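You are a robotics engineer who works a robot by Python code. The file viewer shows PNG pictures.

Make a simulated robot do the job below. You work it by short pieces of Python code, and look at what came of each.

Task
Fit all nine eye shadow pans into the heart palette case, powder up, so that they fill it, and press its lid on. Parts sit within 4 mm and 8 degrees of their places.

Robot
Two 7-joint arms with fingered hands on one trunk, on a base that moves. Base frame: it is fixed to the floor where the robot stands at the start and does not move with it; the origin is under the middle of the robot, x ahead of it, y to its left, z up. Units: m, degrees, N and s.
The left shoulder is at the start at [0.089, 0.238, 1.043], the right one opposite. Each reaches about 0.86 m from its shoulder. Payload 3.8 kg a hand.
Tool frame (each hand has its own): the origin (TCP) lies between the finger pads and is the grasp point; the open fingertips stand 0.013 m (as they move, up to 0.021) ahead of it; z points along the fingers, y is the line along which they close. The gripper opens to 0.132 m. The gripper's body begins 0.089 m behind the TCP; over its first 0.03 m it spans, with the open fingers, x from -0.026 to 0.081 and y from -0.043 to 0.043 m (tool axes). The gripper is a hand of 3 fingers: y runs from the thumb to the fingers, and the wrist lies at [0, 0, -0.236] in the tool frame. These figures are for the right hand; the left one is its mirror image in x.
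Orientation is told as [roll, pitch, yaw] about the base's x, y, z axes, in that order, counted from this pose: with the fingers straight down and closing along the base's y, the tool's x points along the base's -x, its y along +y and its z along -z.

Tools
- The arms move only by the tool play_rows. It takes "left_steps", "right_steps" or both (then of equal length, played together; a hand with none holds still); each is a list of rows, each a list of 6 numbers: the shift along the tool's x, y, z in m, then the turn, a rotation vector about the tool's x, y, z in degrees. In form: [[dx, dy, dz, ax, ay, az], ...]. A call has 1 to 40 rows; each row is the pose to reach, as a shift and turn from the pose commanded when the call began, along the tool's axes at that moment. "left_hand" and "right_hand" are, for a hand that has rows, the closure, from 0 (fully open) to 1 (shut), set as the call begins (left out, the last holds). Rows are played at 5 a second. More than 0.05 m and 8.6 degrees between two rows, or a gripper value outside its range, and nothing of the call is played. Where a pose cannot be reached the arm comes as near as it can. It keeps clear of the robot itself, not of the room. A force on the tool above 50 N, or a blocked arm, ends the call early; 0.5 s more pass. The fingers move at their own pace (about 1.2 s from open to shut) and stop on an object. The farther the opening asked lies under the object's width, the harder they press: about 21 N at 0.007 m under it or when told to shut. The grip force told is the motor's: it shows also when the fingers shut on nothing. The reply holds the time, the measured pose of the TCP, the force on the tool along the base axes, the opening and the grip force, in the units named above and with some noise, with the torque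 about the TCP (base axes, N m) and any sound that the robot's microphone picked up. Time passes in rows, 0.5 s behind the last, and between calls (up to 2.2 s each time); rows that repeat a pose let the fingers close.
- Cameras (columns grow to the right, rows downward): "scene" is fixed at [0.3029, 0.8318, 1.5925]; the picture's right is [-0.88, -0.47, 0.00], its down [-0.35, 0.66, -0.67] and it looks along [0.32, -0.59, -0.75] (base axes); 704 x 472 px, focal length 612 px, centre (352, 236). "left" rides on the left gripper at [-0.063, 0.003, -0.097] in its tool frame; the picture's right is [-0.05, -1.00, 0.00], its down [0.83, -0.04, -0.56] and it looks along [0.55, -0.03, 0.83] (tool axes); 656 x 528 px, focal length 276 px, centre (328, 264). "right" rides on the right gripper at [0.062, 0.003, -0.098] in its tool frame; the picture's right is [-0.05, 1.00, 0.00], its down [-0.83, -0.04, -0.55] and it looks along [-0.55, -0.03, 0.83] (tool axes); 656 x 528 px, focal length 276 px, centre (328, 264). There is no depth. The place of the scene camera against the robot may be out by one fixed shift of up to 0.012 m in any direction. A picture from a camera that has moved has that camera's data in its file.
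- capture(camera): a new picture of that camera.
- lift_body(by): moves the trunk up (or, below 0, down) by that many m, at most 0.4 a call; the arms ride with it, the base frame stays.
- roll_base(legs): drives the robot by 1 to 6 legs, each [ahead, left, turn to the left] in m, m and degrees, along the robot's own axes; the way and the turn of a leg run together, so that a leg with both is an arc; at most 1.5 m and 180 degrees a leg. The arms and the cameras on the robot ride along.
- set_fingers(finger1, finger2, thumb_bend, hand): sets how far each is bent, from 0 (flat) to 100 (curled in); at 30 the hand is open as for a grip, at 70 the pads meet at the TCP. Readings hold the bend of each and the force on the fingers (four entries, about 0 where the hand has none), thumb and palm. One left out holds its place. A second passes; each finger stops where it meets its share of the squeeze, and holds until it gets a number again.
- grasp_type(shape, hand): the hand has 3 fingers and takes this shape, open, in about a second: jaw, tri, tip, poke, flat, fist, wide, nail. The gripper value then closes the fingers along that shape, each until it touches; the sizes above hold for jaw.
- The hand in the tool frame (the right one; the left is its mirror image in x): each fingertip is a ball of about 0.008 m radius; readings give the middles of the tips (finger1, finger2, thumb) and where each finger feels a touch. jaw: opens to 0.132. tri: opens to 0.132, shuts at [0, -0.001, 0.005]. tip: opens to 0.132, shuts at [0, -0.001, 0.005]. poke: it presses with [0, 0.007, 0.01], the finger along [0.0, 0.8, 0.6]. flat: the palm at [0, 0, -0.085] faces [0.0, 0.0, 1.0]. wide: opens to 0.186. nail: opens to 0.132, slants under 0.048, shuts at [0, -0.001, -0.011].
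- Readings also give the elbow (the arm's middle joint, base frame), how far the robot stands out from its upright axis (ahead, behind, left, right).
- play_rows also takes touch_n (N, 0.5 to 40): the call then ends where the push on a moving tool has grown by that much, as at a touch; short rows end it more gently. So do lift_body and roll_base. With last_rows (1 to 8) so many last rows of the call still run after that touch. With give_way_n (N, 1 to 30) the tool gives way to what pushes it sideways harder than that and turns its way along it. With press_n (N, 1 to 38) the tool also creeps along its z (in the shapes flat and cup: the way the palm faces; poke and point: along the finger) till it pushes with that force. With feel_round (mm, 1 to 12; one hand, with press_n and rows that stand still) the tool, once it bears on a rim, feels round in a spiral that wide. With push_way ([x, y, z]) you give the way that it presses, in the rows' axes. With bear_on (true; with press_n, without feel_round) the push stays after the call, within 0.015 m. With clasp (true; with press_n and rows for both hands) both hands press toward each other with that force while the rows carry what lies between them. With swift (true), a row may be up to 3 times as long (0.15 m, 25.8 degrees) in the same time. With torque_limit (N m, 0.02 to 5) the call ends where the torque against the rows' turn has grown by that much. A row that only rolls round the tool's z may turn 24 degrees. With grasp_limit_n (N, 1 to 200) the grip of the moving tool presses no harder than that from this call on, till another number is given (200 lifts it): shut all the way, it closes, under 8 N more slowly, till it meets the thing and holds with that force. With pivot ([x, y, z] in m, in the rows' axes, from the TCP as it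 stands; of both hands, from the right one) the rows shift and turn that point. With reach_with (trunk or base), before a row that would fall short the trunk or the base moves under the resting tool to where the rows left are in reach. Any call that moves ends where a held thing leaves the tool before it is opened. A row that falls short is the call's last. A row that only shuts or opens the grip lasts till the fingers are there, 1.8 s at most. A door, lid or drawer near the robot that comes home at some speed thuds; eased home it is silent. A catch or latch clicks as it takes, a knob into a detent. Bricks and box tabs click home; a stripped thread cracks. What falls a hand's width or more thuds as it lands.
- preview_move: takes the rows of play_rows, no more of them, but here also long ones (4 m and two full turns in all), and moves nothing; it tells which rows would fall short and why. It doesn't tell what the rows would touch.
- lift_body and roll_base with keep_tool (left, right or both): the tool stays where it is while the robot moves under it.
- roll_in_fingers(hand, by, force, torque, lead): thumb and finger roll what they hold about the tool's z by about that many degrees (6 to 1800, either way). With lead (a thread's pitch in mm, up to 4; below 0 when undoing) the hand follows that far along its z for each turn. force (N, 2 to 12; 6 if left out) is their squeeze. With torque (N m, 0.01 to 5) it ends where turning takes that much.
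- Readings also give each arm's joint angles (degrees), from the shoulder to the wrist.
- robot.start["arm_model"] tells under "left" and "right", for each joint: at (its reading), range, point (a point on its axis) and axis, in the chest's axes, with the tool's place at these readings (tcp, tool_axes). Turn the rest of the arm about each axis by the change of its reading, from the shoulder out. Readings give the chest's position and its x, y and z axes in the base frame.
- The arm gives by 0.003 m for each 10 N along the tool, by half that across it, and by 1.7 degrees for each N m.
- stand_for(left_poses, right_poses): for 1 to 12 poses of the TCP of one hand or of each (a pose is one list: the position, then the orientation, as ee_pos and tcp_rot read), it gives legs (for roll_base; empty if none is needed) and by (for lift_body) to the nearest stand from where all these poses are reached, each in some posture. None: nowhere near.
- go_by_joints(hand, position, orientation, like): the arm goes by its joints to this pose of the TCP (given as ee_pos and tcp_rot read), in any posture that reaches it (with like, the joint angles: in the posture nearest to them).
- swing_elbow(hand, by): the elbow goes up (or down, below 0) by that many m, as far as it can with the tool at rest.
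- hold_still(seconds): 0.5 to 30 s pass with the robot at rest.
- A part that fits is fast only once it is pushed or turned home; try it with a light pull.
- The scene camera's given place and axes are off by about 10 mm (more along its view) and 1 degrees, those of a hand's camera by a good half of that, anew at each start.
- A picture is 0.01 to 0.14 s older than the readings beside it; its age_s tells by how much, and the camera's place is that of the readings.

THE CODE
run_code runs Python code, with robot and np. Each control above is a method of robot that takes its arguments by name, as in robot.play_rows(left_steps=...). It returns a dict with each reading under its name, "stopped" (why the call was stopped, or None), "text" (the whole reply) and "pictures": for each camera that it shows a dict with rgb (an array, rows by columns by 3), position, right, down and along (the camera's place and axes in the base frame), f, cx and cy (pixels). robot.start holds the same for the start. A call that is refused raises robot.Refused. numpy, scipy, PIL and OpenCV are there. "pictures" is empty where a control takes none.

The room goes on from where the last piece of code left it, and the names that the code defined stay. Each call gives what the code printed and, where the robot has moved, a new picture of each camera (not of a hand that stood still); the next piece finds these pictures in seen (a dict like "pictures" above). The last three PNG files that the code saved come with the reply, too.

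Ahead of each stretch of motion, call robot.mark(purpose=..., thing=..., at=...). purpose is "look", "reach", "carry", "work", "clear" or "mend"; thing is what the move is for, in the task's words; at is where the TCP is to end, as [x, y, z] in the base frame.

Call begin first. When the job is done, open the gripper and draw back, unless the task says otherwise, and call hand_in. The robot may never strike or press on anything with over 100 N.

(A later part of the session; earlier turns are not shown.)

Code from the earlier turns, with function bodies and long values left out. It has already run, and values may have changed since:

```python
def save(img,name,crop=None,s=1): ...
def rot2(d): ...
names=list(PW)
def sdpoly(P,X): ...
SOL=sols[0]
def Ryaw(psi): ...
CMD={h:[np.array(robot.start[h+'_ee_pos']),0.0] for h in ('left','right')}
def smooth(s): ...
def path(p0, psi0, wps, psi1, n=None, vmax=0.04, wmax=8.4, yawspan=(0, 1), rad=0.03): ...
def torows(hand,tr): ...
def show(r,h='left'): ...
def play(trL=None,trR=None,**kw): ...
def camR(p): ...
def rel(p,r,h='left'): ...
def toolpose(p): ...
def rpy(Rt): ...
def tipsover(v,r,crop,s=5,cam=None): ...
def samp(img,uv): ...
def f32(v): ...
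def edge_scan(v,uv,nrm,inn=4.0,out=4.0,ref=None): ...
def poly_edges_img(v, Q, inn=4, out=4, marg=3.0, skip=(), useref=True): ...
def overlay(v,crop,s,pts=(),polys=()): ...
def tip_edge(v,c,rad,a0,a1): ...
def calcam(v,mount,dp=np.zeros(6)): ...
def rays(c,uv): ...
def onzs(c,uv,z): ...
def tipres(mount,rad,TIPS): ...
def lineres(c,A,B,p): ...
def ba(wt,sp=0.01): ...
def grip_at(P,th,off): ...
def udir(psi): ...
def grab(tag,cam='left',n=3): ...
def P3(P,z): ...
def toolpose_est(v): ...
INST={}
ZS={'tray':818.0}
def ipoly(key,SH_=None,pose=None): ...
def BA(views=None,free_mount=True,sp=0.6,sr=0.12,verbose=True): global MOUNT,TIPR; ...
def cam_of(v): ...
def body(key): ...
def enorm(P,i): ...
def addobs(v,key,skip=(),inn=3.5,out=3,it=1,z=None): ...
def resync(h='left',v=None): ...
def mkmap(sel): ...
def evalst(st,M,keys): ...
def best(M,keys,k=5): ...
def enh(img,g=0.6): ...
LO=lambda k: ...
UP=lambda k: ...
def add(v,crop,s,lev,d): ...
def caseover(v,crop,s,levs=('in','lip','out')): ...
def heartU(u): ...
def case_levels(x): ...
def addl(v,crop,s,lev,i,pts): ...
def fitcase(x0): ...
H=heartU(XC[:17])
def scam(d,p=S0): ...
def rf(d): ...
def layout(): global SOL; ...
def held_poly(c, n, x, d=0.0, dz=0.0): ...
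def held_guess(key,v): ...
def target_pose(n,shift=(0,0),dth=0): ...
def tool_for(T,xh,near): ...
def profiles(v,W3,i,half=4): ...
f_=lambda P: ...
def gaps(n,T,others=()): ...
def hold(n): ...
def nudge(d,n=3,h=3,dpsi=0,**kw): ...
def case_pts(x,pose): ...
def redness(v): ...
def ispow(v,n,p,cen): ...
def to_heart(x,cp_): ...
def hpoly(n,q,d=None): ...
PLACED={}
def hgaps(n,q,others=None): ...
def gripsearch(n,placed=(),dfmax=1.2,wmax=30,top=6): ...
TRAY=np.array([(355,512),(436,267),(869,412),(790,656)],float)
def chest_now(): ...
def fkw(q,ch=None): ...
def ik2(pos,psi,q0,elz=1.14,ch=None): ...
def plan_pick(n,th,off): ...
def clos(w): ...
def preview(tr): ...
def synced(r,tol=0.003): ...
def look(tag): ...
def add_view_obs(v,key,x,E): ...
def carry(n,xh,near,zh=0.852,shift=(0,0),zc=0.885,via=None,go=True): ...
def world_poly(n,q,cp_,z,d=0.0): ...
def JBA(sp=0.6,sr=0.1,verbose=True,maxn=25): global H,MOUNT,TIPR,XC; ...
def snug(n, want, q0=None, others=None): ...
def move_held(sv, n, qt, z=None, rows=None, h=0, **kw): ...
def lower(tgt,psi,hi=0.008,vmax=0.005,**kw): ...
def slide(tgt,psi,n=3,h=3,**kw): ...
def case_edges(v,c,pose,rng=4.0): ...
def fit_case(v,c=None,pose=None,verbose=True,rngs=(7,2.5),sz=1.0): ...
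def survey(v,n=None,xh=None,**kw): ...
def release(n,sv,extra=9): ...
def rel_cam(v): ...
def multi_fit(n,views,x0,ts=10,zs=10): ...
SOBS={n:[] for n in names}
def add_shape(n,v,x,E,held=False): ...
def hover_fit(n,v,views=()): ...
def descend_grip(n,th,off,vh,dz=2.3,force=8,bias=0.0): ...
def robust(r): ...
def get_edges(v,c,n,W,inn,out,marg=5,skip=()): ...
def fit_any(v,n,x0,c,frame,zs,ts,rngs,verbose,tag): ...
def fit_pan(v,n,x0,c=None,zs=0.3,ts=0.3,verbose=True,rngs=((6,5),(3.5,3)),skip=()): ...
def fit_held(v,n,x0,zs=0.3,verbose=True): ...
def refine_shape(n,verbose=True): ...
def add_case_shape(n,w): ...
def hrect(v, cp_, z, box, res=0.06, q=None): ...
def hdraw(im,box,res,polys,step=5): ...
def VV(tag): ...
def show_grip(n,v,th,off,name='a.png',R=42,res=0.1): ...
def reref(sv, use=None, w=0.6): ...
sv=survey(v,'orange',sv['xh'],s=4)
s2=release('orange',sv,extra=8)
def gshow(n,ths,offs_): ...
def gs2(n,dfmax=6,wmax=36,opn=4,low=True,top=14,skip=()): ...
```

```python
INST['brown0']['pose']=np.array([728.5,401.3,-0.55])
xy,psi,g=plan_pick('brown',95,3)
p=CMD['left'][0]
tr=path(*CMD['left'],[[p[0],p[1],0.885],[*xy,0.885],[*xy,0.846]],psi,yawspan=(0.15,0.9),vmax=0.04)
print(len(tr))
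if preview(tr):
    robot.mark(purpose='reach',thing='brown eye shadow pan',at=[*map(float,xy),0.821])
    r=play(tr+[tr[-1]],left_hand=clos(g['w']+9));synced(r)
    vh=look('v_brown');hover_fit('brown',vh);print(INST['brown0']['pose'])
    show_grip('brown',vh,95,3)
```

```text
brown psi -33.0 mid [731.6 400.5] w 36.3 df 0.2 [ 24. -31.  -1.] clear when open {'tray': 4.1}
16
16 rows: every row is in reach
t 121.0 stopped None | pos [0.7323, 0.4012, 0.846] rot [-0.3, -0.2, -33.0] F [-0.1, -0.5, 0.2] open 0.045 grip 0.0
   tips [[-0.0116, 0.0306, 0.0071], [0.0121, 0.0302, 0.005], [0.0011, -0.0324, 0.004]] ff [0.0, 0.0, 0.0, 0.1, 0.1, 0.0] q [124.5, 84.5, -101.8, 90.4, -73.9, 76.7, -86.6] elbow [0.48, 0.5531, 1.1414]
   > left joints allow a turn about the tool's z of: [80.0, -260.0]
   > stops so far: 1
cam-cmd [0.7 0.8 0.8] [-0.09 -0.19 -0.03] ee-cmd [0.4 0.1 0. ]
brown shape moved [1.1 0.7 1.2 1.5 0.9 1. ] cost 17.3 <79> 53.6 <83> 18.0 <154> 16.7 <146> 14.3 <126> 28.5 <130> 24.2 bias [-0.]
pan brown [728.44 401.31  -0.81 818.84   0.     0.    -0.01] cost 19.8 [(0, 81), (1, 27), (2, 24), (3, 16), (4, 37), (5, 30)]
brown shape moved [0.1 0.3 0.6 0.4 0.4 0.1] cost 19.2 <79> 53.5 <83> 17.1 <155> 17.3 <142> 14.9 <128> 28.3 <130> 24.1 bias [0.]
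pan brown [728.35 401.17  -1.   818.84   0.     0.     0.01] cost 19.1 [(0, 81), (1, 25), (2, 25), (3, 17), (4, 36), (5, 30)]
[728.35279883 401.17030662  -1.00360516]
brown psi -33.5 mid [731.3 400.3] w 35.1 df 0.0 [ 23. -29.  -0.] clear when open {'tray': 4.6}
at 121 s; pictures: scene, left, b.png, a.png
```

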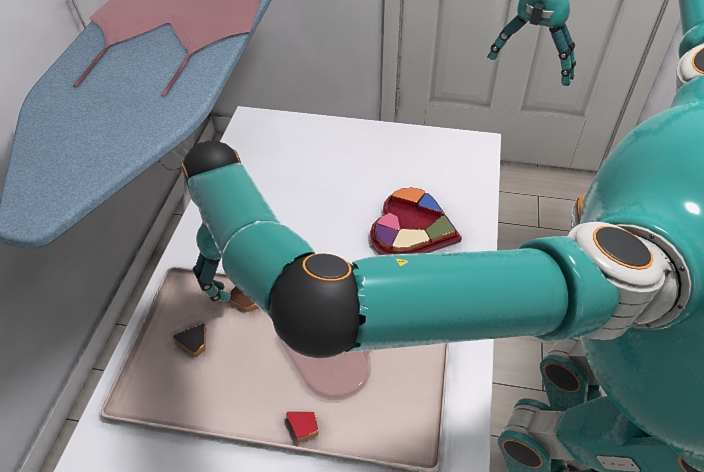

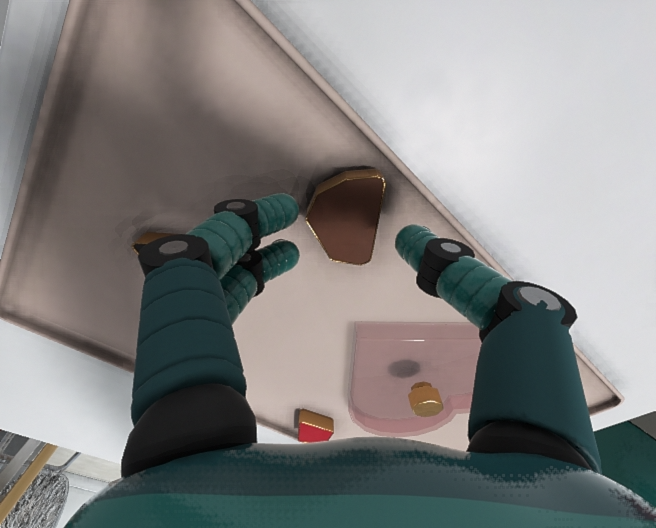

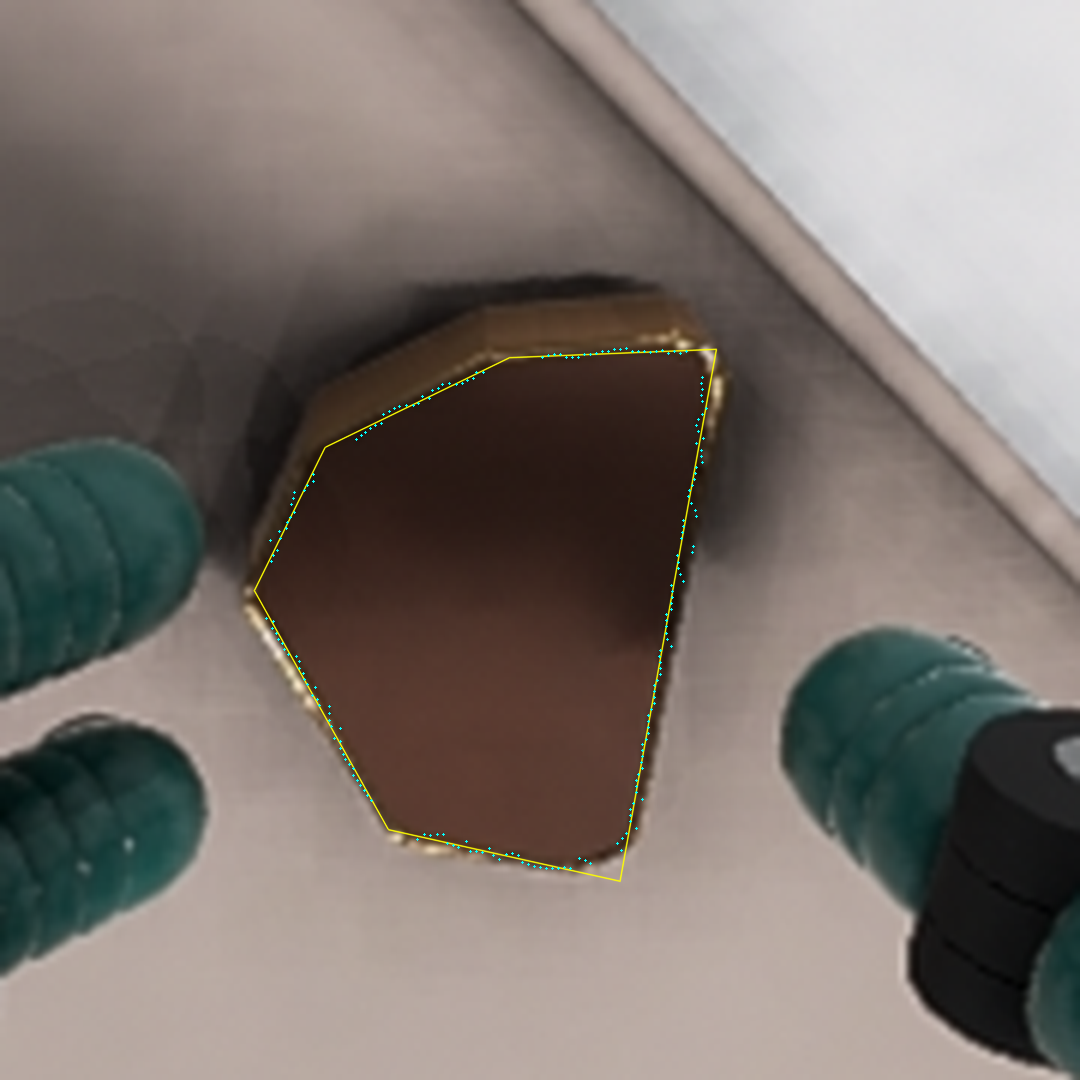

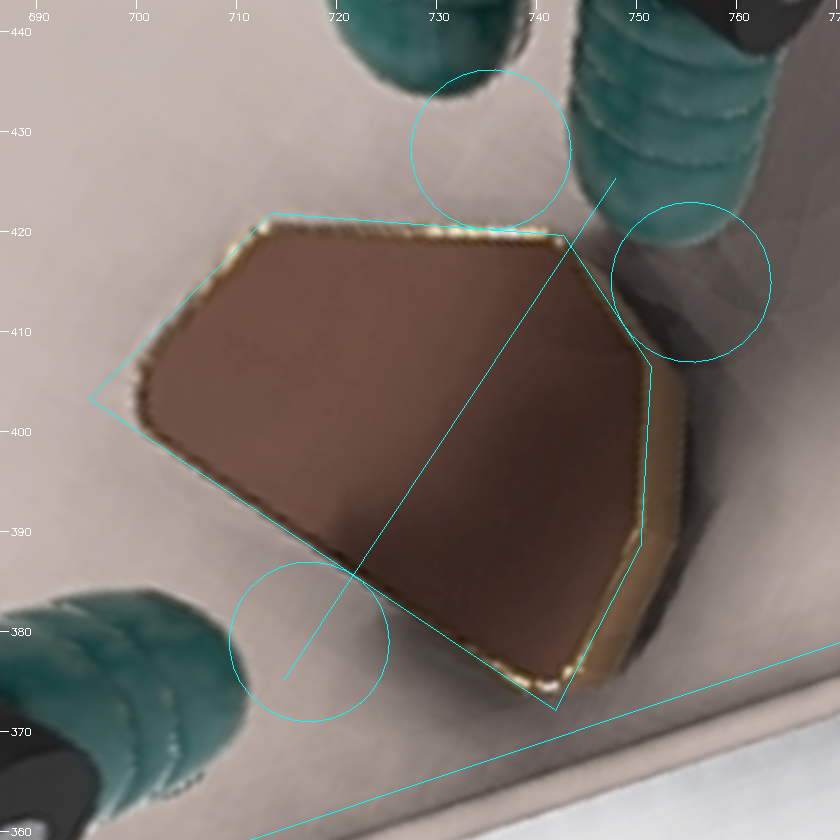

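```python
SOBS['brown']=[]
hover_fit('brown',vh,[VV('v_pink'),VV('v_blue'),VV('g_blue'),VV('g_pink')])
PB=layout()
for n in names: print(n,round(SOL[n][0],1),np.round(SOL[n][1],1), PLACED.get(n))
qs=snug('brown',{0:('orange',1.2),1:('wall',1.0),2:('wall',1.0),3:('pink',1.2)});print(qs,hgaps('brown',qs));print(hpoly('brown',qs).round(1))
# composite: brown (tray picture) laid into the slot, with the placed pans
pp=INST['brown0']['pose'];ang=pp[2]-qs[2];cpp=np.array([*(pp[:2]-rot2(ang)@qs[:2]),ang]);box=(68,142,-50,14);res=0.1
polys=[hpoly(m,PLACED[m]) for m in PLACED]+[H,hpoly('brown',qs)]
b=hdraw(enh(hrect(vh,cpp,818.8,box,res),0.7),box,res,polys)
w=VV('r_blue');cpw,_=fit_case(w);a=hdraw(enh(hrect(w,cpw,826.7,box,res),0.7),box,res,polys)
save(np.hstack([a,b]),'a.png')
```

```text
brown shape moved [0.8 0.7 0.1 0.9 0.6 0.8] cost 71.2 <83> 52.6 <83> 17.7 <158> 17.5 <136> 15.8 <130> 28.6 <128> 22.9 bias [ 0.17 -0.06 -0.09  0.1  -0.12]
pan brown [728.28 401.09   0.18 818.84   0.01   0.    -0.12] cost 25.5 [(0, 79), (1, 26), (2, 25), (3, 19), (4, 36), (5, 28)]
brown shape moved [0.  0.  0.3 0.  0.1 0.1] cost 69.5 <83> 52.5 <83> 17.4 <158> 17.8 <136> 15.9 <130> 28.6 <128> 22.9 bias [ 0.16 -0.06 -0.09  0.1  -0.11]
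pan brown [728.29 401.08   0.09 818.85   0.01   0.01  -0.11] cost 25.5 [(0, 79), (1, 25), (2, 26), (3, 19), (4, 37), (5, 28)]
gap [1.33 0.38] rms 0.48 cost 29.7
cream 69.0 [70.1 46. ] [69.44054328 45.82914539 68.88769148]
green 195.4 [28.1  3.5] [ 28.20690174   4.01554752 195.8575289 ]
red 169.0 [80.5  9. ] None
orange 213.8 [103.1 -54.7] [102.99831992 -55.109218   211.70057377]
purple 61.0 [111.3  51.2] [109.56713952  52.17019733  61.66260646]
pink 251.4 [114.6  20.2] [113.69107781  21.79895544 249.53933155]
black 189.5 [ 57.  -15.4] None
brown 38.3 [107.  -20.4] None
blue 40.4 [ 63.9 -46.8] [ 64.25 -46.55  40.6 ]
[106.5080732  -20.26770521  36.05209414] [(0, 'orange', [1.7, 2.0, 2.4]), (1, 'wall', [1.2, 1.5, 1.0]), (2, 'wall', [1.6, 1.1, 0.6]), (3, 'pink', [2.4, 2.4, 2.5])]
[[ 79.5 -38. ]
 [134.5 -35.9]
 [131.7 -17.3]
 [122.3  -1.3]
 [106.1   3.2]
 [ 81.5 -13.4]]
r_blue case [481.05 125.43   5.78  -0.  ] cost 16.5 edges [0, 2, 3, 4, 8, 9, 10, 15, 16]
at 121 s; pictures: b.png, a.png
```

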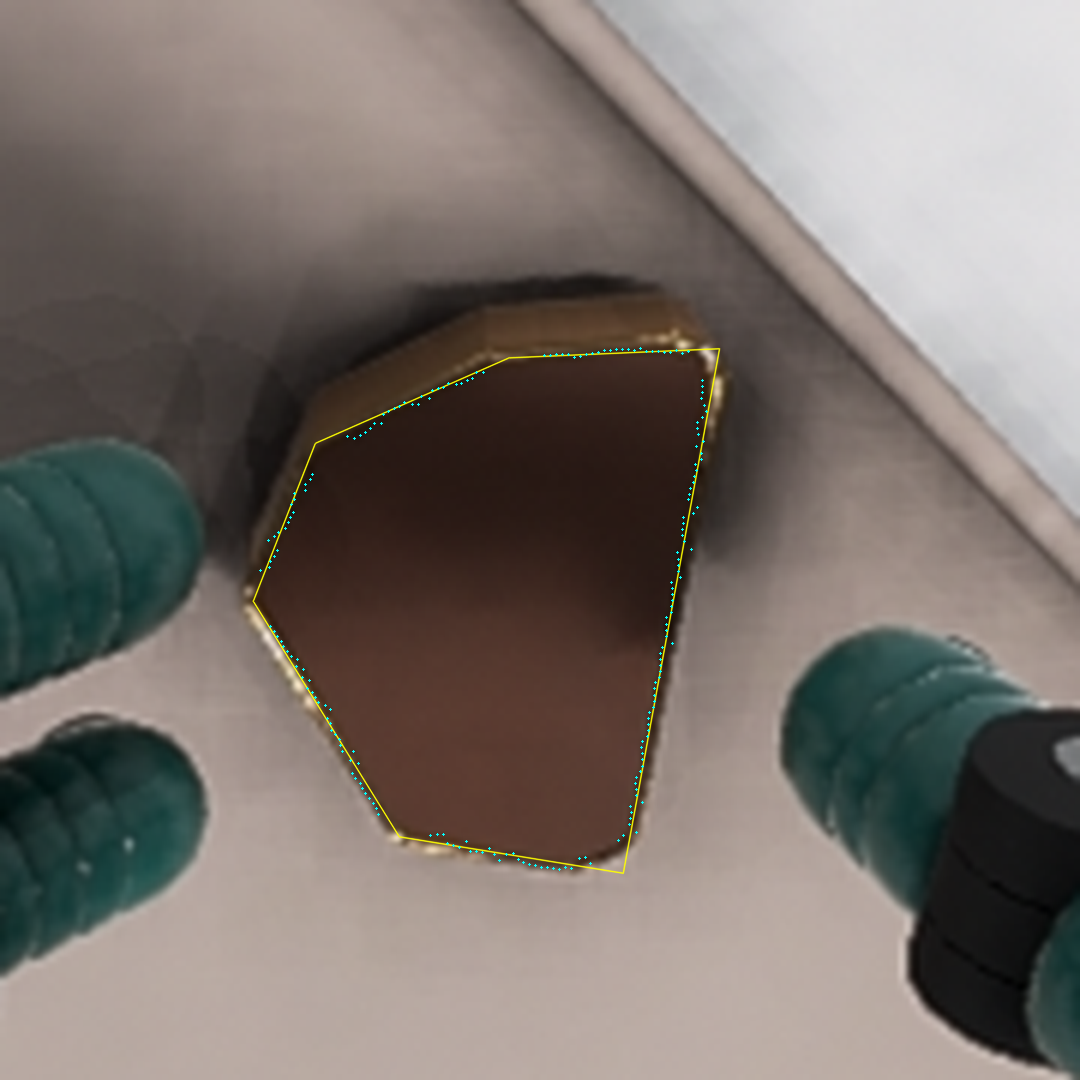

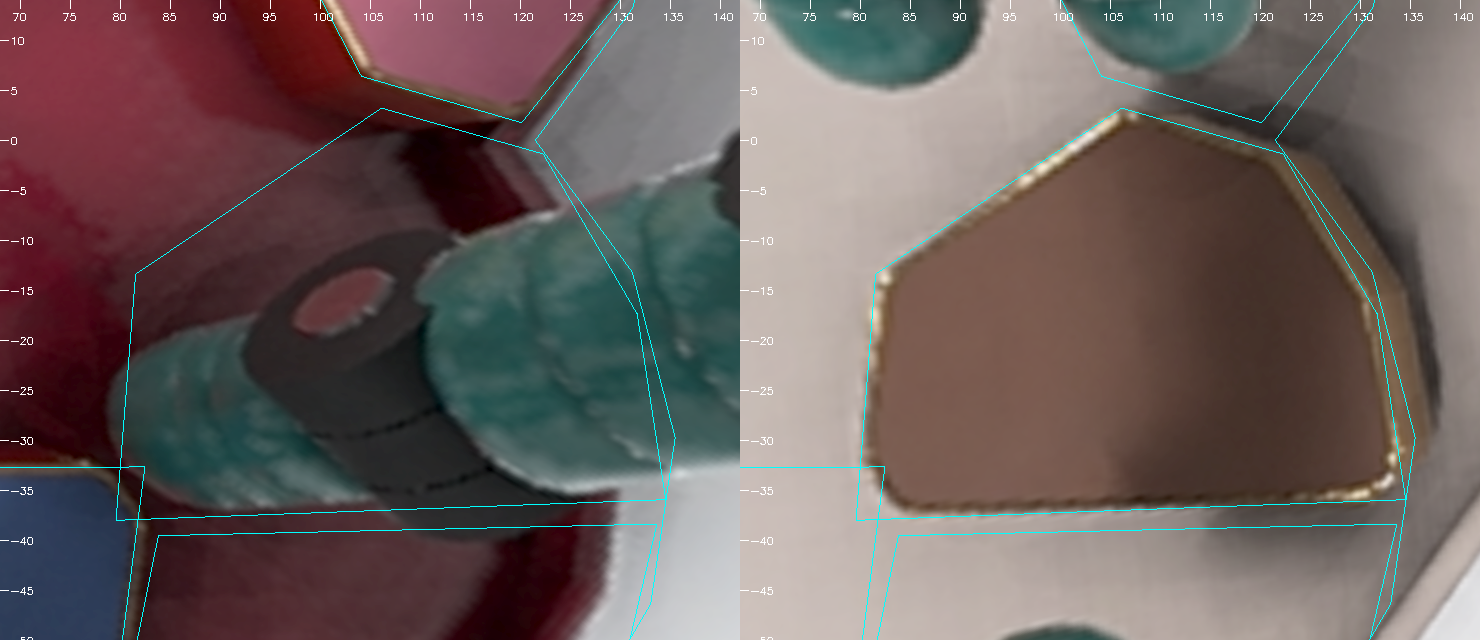

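```python
SOBS['brown']=[];hover_fit('brown',vh);PB=layout()
print(SOL['brown']);gshow('brown',[95,97],[3])
xh=descend_grip('brown',96,3,vh)
```

```text
brown shape moved [0.8 0.6 0.2 0.9 0.7 0.7] cost 19.1 <79> 53.4 <84> 17.0 <155> 17.6 <142> 14.7 <128> 28.4 <129> 24.0 bias [-0.]
pan brown [728.36 401.19  -0.91 818.84   0.    -0.    -0.01] cost 19.5 [(0, 80), (1, 25), (2, 25), (3, 17), (4, 36), (5, 30)]
brown shape moved [0.1 0.1 0.1 0.2 0.2 0.1] cost 19.1 <79> 53.3 <84> 17.0 <155> 17.4 <144> 14.6 <127> 28.5 <129> 24.2 bias [-0.]
pan brown [728.41 401.17  -0.93 818.84   0.    -0.    -0.01] cost 18.6 [(0, 80), (1, 25), (2, 25), (3, 17), (4, 37), (5, 30)]
gap [1.12 0.67] rms 0.55 cost 34.1
(np.float64(36.89072836568689), array([106.89014927, -20.06925415]))
brown 95 3 w 35.1 df 0.0 [ 24. -28.  -1.] {'pink': -12.1, 'orange': -13.5} [[119.0, 8.0], [95.0, 5.0], [112.0, -44.0]]
brown 97 3 w 35.1 df 0.1 [ 26. -26.  -3.] {'pink': -13.1, 'orange': -13.5} [[118.0, 8.0], [95.0, 5.0], [113.0, -44.0]]
brown psi -31.8 mid [731.3 400.3] w 35.1 df 0.1 [ 25. -27.  -2.] clear when open {'tray': 3.9}
t 122.6 stopped None | pos [0.7321, 0.4007, 0.8201] rot [-0.2, -0.1, -31.6] F [0.0, -0.4, -0.3] open 0.045 grip 0.2
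   tips [[-0.0116, 0.0306, 0.0071], [0.0121, 0.0302, 0.005], [0.0011, -0.0324, 0.004]] ff [0.1, 0.0, 0.1, 0.0, 0.0, 0.1] q [121.5, 83.9, -102.3, 90.9, -75.0, 73.4, -84.6] elbow [0.4846, 0.5518, 1.1345]
   > left joints allow a turn about the tool's z of: [80.0, -260.0]
   > stops so far: 1
t 123.7 stopped None | pos [0.7322, 0.4003, 0.8204] rot [-0.2, -0.1, -31.6] F [0.2, -0.6, -0.2] open 0.0324 grip 8.0
   tips [[-0.0123, 0.0242, 0.0047], [0.0114, 0.0249, 0.0042], [0.0009, -0.025, 0.0043]] ff [2.9, 1.3, 0.0, 0.0, 4.0, 0.1] q [121.6, 83.9, -102.2, 90.9, -75.0, 73.4, -84.6] elbow [0.4842, 0.5531, 1.1345]
   > left_mean force: [-0.15, -0.2, -0.04]
   > left_touch: [[-0.0084, 0.0179, 0.0044], [0.0079, 0.0186, 0.0051], [0.0004, -0.0181, 0.0042]]
   > right_mean force: [-0.09, 0.17, -0.18]
   > left joints allow a turn about the tool's z of: [80.0, -260.0]
   > stops so far: 1
cam-cmd [-0.  -0.2 -0.8] [-0.28 -0.16  0.08] ee-cmd [ 0.8 -0.4 -0.5]
held brown [-2.75 -1.59 30.36 -2.28  0.11  0.64 -0.11] cost 19.2 [(0, 63), (1, 30), (2, 31), (3, 8), (4, 25), (5, 35)]
expected [-2.86 -1.48 30.89 -2.3   0.    0.  ]
at 124 s; pictures: scene, left, b.png, a.png
```

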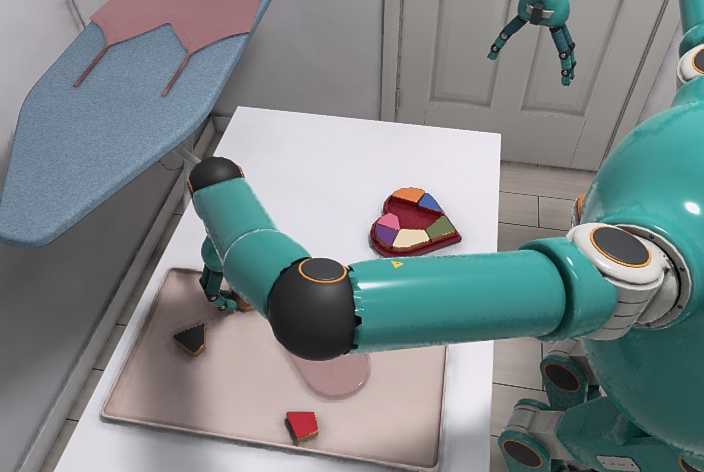

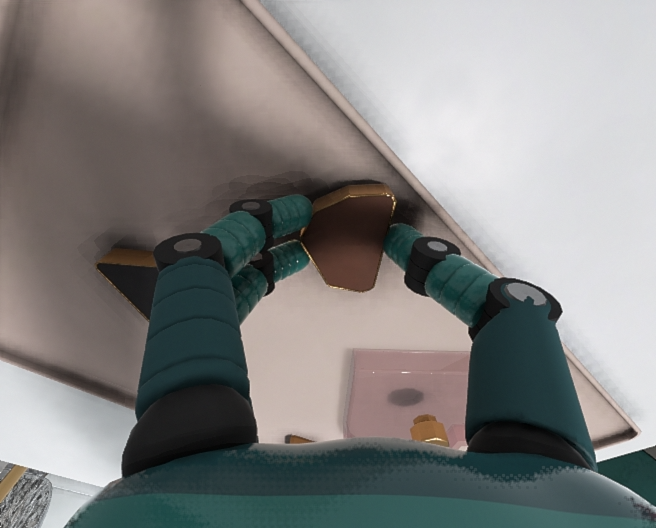

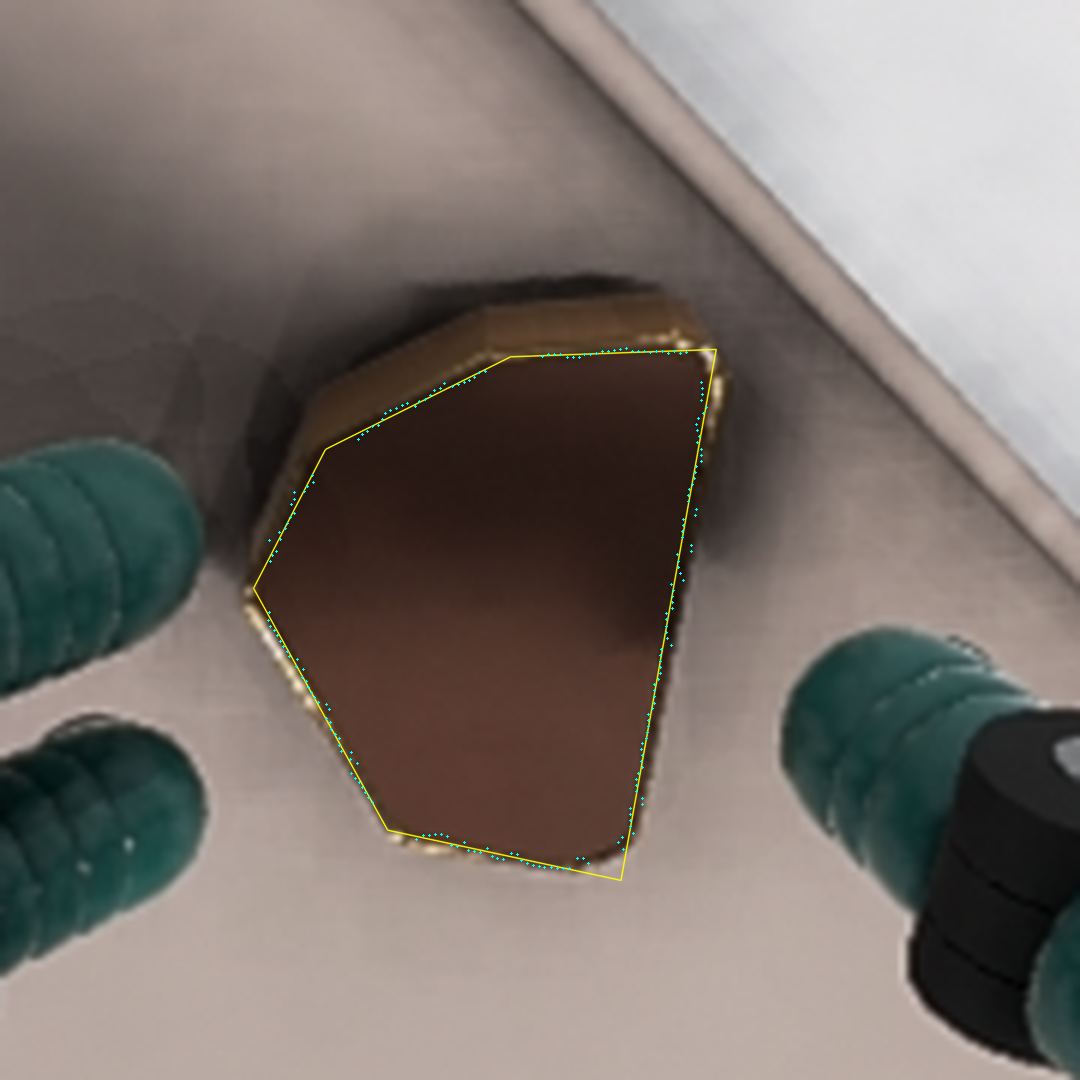

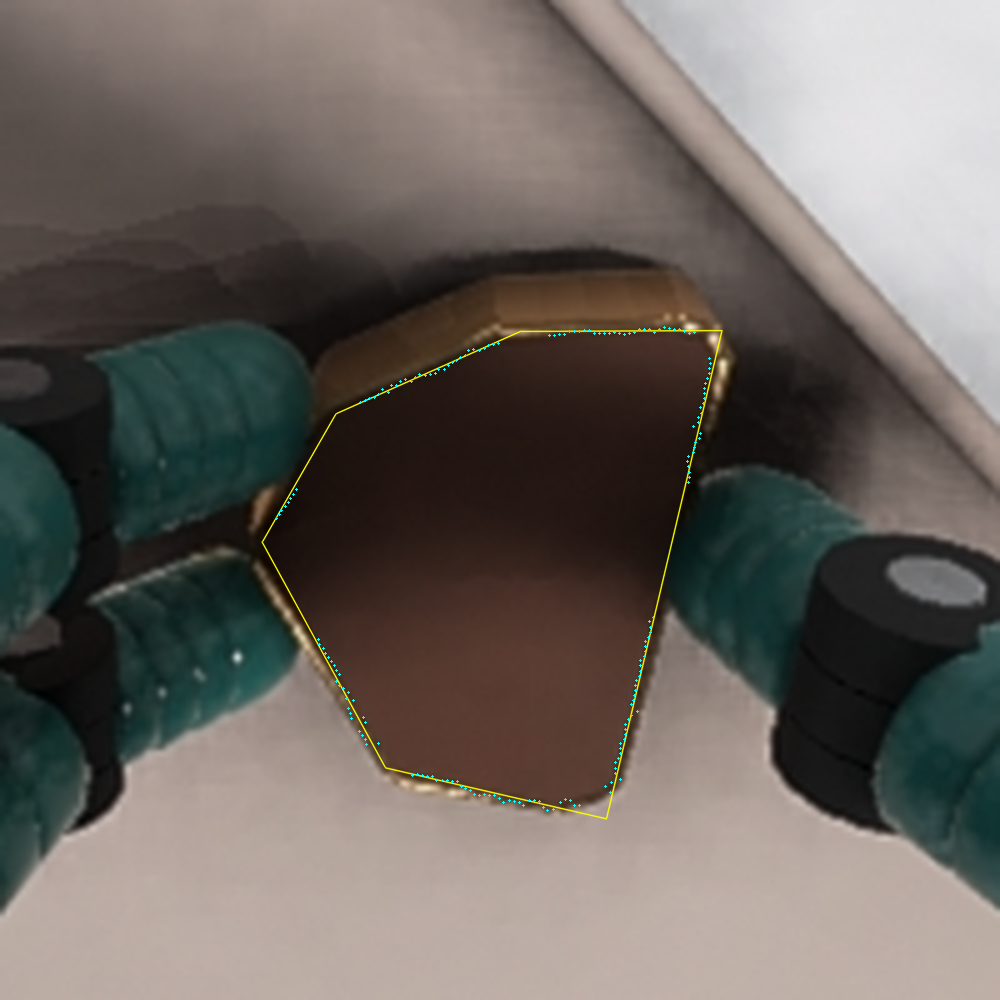

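```python
v=carry('brown',xh,12,zh=0.847,shift=(0,0))
sv=survey(v,'brown',xh,s=4)
```

```text
to [0.5914002  0.11814437] 12.373223409643536
17 rows: every row is in reach
t 127.4 stopped None | pos [0.5912, 0.1175, 0.8485] rot [-0.2, -0.1, 12.2] F [0.6, -0.5, -0.8] open 0.0319 grip 8.0
   tips [[-0.0118, 0.0229, 0.0048], [0.0123, 0.0235, 0.005], [0.0009, -0.025, 0.0043]] ff [4.4, 2.8, 0.0, 0.1, 7.1, 0.0] q [136.5, 54.6, -101.5, 112.1, -73.6, 69.6, 10.4] elbow [0.5525, 0.3982, 1.1787]
   > left_touch: [[-0.0083, 0.0174, 0.0053], [0.0085, 0.0173, 0.0047], [0.0001, -0.0179, 0.0034]]
   > left joints allow a turn about the tool's z of: [180.0, -190.0]
   > stops so far: 1
cam-cmd [-1.5 -0.8  0.7] [-0.05  0.09 -0.09] ee-cmd [-0.2 -0.6  1.5]
tool-cmd [-0.4 -0.4  1.1]
h_brown case [482.68 125.92   5.83   0.01] cost 15.1 edges [0, 3, 4, 5, 6, 7, 8, 9, 10, 11, 12, 13, 14, 15]
  green z 826.6 moved [-1.7 -0.5  1.2] [(0, 63), (1, 13), (2, 49), (3, 40)]
  cream z 826.7 moved [-0.1 -0.7  2.1] [(2, 31), (3, 12), (4, 5)]
  purple z 826.7 moved [-0.8  0.2  0.4] [(0, 46), (1, 11), (2, 23), (3, 17), (4, 20), (5, 46)]
  pink z 826.7 moved [-0.8  0.1 -0.2] [(0, 43), (3, 22), (4, 35)]
  blue z 826.7 moved [-1.2 -0.1 -0.3] [(0, 53), (1, 7), (2, 25), (3, 27)]
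  orange z 826.7 moved [-0.6 -0.2 -1.3] [(0, 12), (1, 22), (4, 14), (5, 19), (6, 12)]
held brown [-2.55 -1.79 29.68 -2.24 -0.3   0.67 -0.05] cost 20.2 [(0, 63), (1, 30), (2, 31), (4, 20), (5, 34)]
held at [104.59 -21.17  36.09] ztop 845.9 nominal [106.9 -20.1] 36.9
  gaps [(0, 'orange', [2.8, 1.2, 2.1]), (1, 'wall', [3.0, 3.4, 3.0]), (2, 'wall', [3.9, 3.7, 3.5]), (3, 'pink', [4.5, 4.2, 4.0])]
at 127 s; pictures: scene, left, a.png
```

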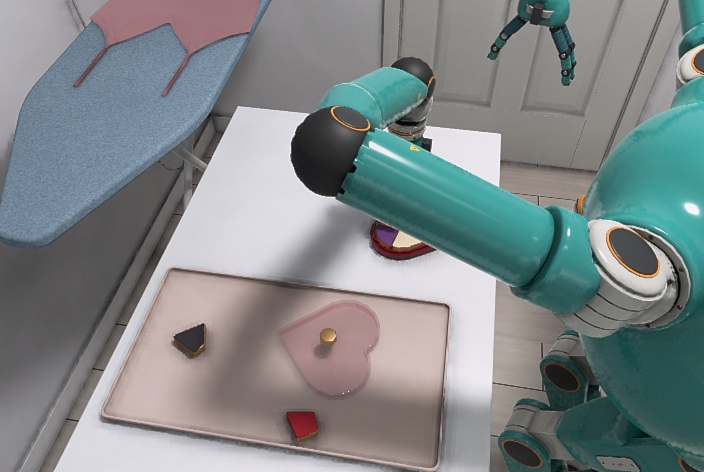

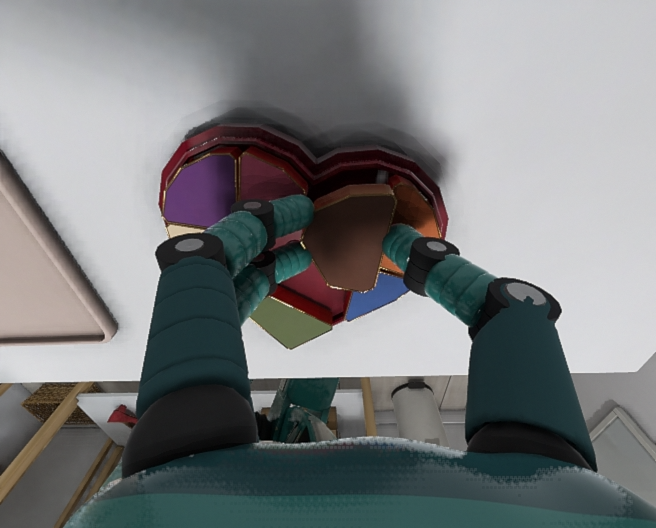

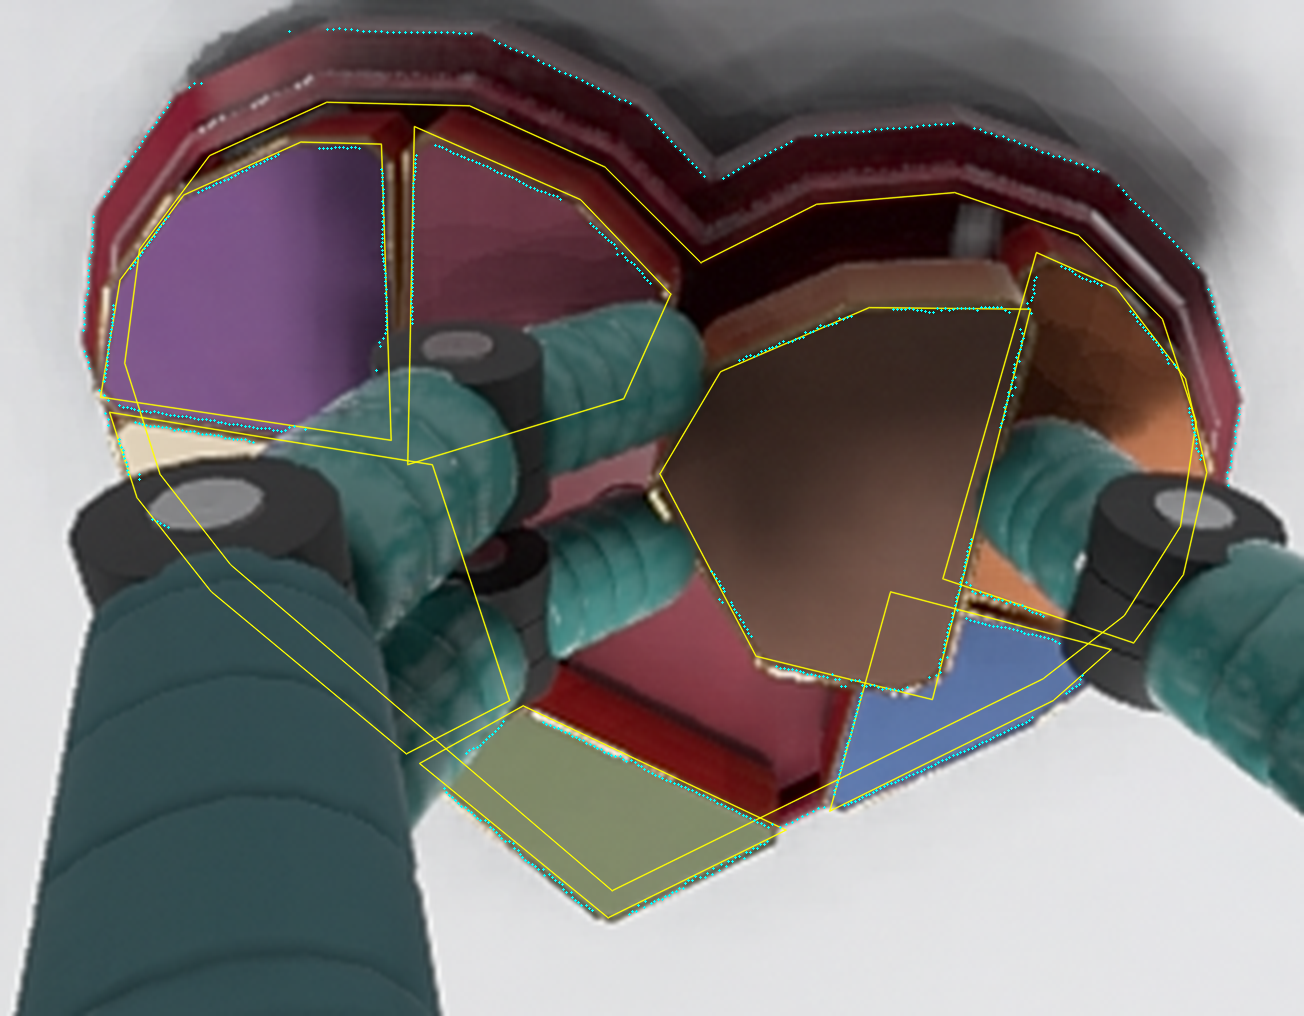

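```python
reref(sv,['purple','pink','orange'])
qs=np.array([106.4,-20.2,35.9]);print(hgaps('brown',qs))
tgt,psi=move_held(sv,'brown',qs,z=0.8428)
r=slide(tgt,psi,n=3,h=2,touch_n=2)
if r['stopped'] is not None: resync()
v=look('l_brown');sv=survey(v,'brown',sv['xh'],s=4);reref(sv,['purple','pink','orange']);print(hgaps('brown',sv['qh']))
```

```text
re-referenced by [-0.46  0.08] held [105.05 -21.25  36.09]
[(0, 'orange', [1.7, 2.1, 2.9]), (1, 'wall', [1.3, 1.5, 1.0]), (2, 'wall', [1.9, 1.7, 1.5]), (3, 'pink', [3.1, 2.8, 2.5])]
slide [ 1.24  1.18 -5.35] -0.19
t 128.6 stopped None | pos [0.592, 0.1194, 0.8426] rot [-0.3, -0.1, 12.2] F [0.2, -0.5, -0.4] open 0.0319 grip 8.4
   tips [[-0.0118, 0.0229, 0.0048], [0.0123, 0.0235, 0.005], [0.0009, -0.025, 0.0043]] ff [4.3, 2.8, 0.0, 0.0, 7.1, 0.1] q [135.8, 54.7, -101.8, 112.2, -74.4, 69.0, 10.3] elbow [0.5539, 0.4016, 1.1734]
   > left_mean force: [-0.51, -0.23, -0.21]
   > left_touch: [[-0.0086, 0.0176, 0.0055], [0.008, 0.0182, 0.0046], [0.0002, -0.0182, 0.0046]]
   > right_mean force: [-0.46, 0.1, 0.35]
   > left joints allow a turn about the tool's z of: [180.0, -190.0]
   > stops so far: 1
cam-cmd [-1.   0.  -0.4] [-0.11  0.05 -0.05] ee-cmd [-0.6  0.1  1. ]
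tool-cmd [-0.4  0.   0.6]
l_brown case [482.36 125.53   5.8   -0.  ] cost 8.7 edges [3, 4, 5, 6, 7, 8, 9, 10, 11, 12, 13, 14, 15]
  green z 826.8 moved [-1.2  0.2  0.2] [(0, 65), (1, 21), (2, 52), (3, 41)]
  cream z 826.7 moved [ 1.8 -2.3  6.4] [(0, 7), (2, 28), (3, 4)]
  purple z 826.6 moved [-0.8  0.3  0.4] [(0, 39), (1, 12), (2, 23), (3, 17), (4, 21), (5, 36)]
  pink z 826.7 moved [-0.9  0.2 -0.7] [(0, 34), (3, 5), (4, 36)]
  blue z 826.7 moved [-1.3 -0.2 -0.9] [(0, 54), (1, 10), (2, 38), (3, 36)]
  orange z 826.8 moved [-0.4 -0.1  0.1] [(0, 37), (1, 21), (4, 11), (5, 19), (6, 12)]
held brown [-2.63 -1.77 29.71 -2.27 -0.37  0.46 -0.08] cost 23.0 [(0, 63), (1, 30), (2, 31), (4, 20), (5, 35)]
held at [106.26 -19.33  36.07] ztop 839.9 nominal [106.9 -20.1] 36.9
  gaps [(0, 'orange', [2.4, 3.0, 3.8]), (1, 'wall', [1.6, 1.4, 0.9]), (2, 'wall', [1.4, 1.2, 1.1]), (3, 'pink', [2.3, 2.0, 1.7])]
re-referenced by [-0.5   0.11] held [106.76 -19.44  36.07]
[(0, 'orange', [2.1, 2.9, 3.7]), (1, 'wall', [1.1, 0.9, 0.4]), (2, 'wall', [1.1, 0.9, 0.7]), (3, 'pink', [2.2, 2.0, 1.7])]
at 129 s; pictures: scene, left, a.png
```

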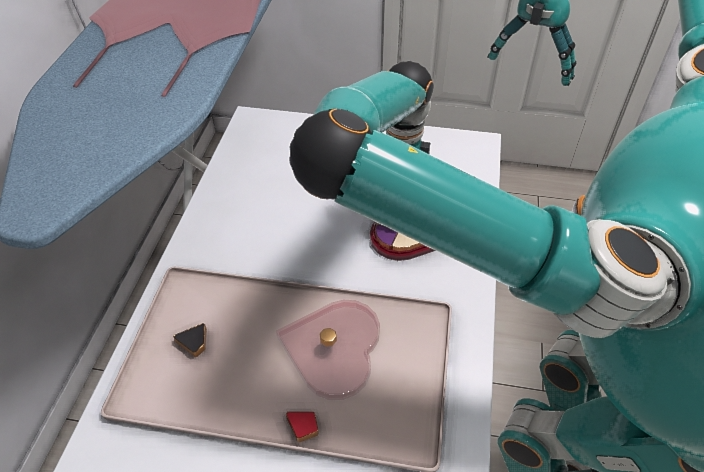

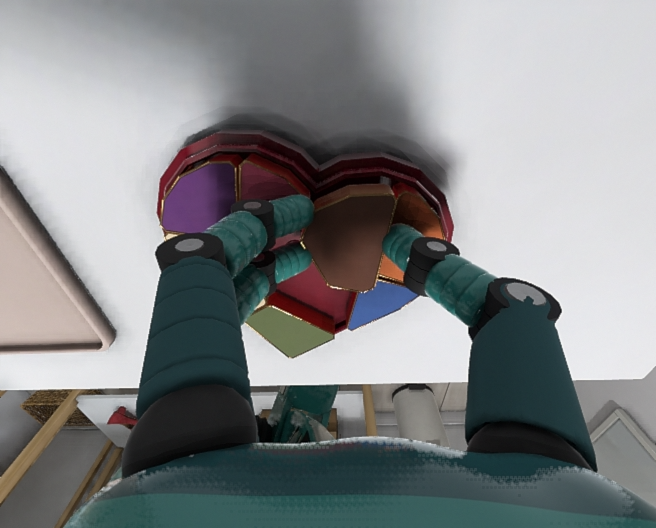

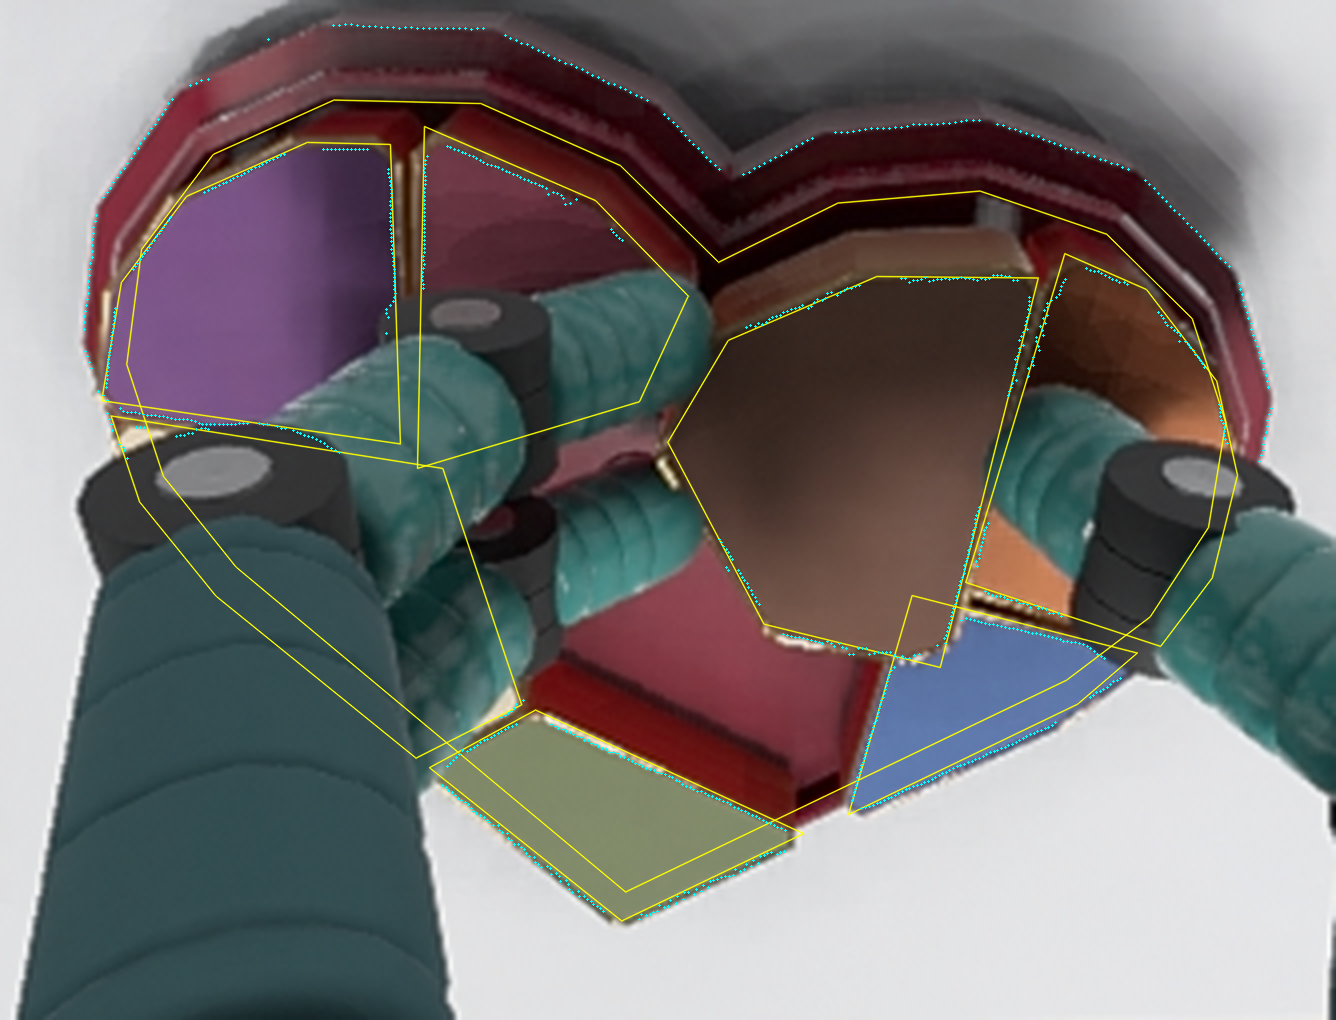

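```python
qs=np.array([106.1,-20.1,35.8]);print(hgaps('brown',qs))
tgt,psi=move_held(sv,'brown',qs,z=0.8409)
r=slide(tgt,psi,n=2,h=2,touch_n=1.8)
if r['stopped'] is not None: resync()
v=look('s_brown');sv=survey(v,'brown',sv['xh'],s=4);reref(sv,['purple','pink','orange']);print(hgaps('brown',sv['qh']))
```

```text
[(0, 'orange', [2.0, 2.2, 3.0]), (1, 'wall', [1.7, 1.8, 1.3]), (2, 'wall', [2.1, 1.8, 1.6]), (3, 'pink', [3.1, 2.8, 2.5])]
slide [-0.58 -0.74 -1.31] -0.27
t 129.6 stopped None | pos [0.5931, 0.1188, 0.8414] rot [-0.3, -0.1, 12.2] F [0.0, 0.0, -0.8] open 0.0319 grip 8.5
   tips [[-0.0118, 0.0229, 0.0048], [0.0123, 0.0235, 0.005], [0.0009, -0.025, 0.0043]] ff [4.6, 2.7, 0.0, 0.0, 7.1, 0.0] q [135.7, 54.5, -101.8, 112.0, -74.5, 69.0, 10.3] elbow [0.5527, 0.3989, 1.1758]
   > left_mean force: [-0.06, 0.04, -0.14]
   > left_touch: [[-0.0083, 0.0181, 0.006], [0.0077, 0.0182, 0.0054], [0.0, -0.0172, 0.0047]]
   > right_mean force: [-0.07, 0.12, 0.1]
   > left joints allow a turn about the tool's z of: [180.0, -190.0]
   > stops so far: 1
cam-cmd [-0.7 -0.5  1.1] [-0.19  0.03  0.33] ee-cmd [1.  0.2 1.1]
tool-cmd [ 0.1 -0.1  0.9]
s_brown case [481.71 125.4    5.84  -0.  ] cost 5.3 edges [3, 4, 5, 6, 7, 8, 9, 10, 11, 12, 13, 14, 15]
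  green z 826.8 moved [-1.3  0.1  0.3] [(0, 65), (1, 21), (2, 52), (3, 41)]
  cream z 826.7 moved [-0.  -0.9  2.3] [(0, 5), (2, 34), (3, 5)]
  purple z 826.7 moved [-0.8  0.3  0.6] [(0, 40), (1, 11), (2, 24), (3, 17), (4, 20), (5, 29)]
  pink z 826.7 moved [-0.9  0.3 -0.9] [(0, 33), (3, 9), (4, 36)]
  blue z 826.7 moved [-1.3 -0.2 -0.9] [(0, 55), (1, 11), (2, 40), (3, 38)]
  orange z 826.8 moved [-0.5 -0.3 -0.3] [(0, 36), (1, 23), (4, 7), (5, 19), (6, 12)]
held brown [-2.63 -1.79 29.68 -2.26 -0.27  0.51 -0.05] cost 23.3 [(0, 63), (1, 31), (2, 31), (4, 20), (5, 35)]
held at [106.76 -20.17  36.06] ztop 839.0 nominal [106.9 -20.1] 36.9
  gaps [(0, 'orange', [1.5, 2.2, 3.0]), (1, 'wall', [1.0, 1.1, 0.6]), (2, 'wall', [1.5, 1.3, 1.2]), (3, 'pink', [3.0, 2.7, 2.4])]
re-referenced by [-0.46  0.16] held [107.22 -20.33  36.06]
[(0, 'orange', [1.2, 2.0, 2.8]), (1, 'wall', [0.5, 0.7, 0.2]), (2, 'wall', [1.2, 1.1, 0.9]), (3, 'pink', [3.0, 2.7, 2.4])]
at 130 s; pictures: scene, a.png
```

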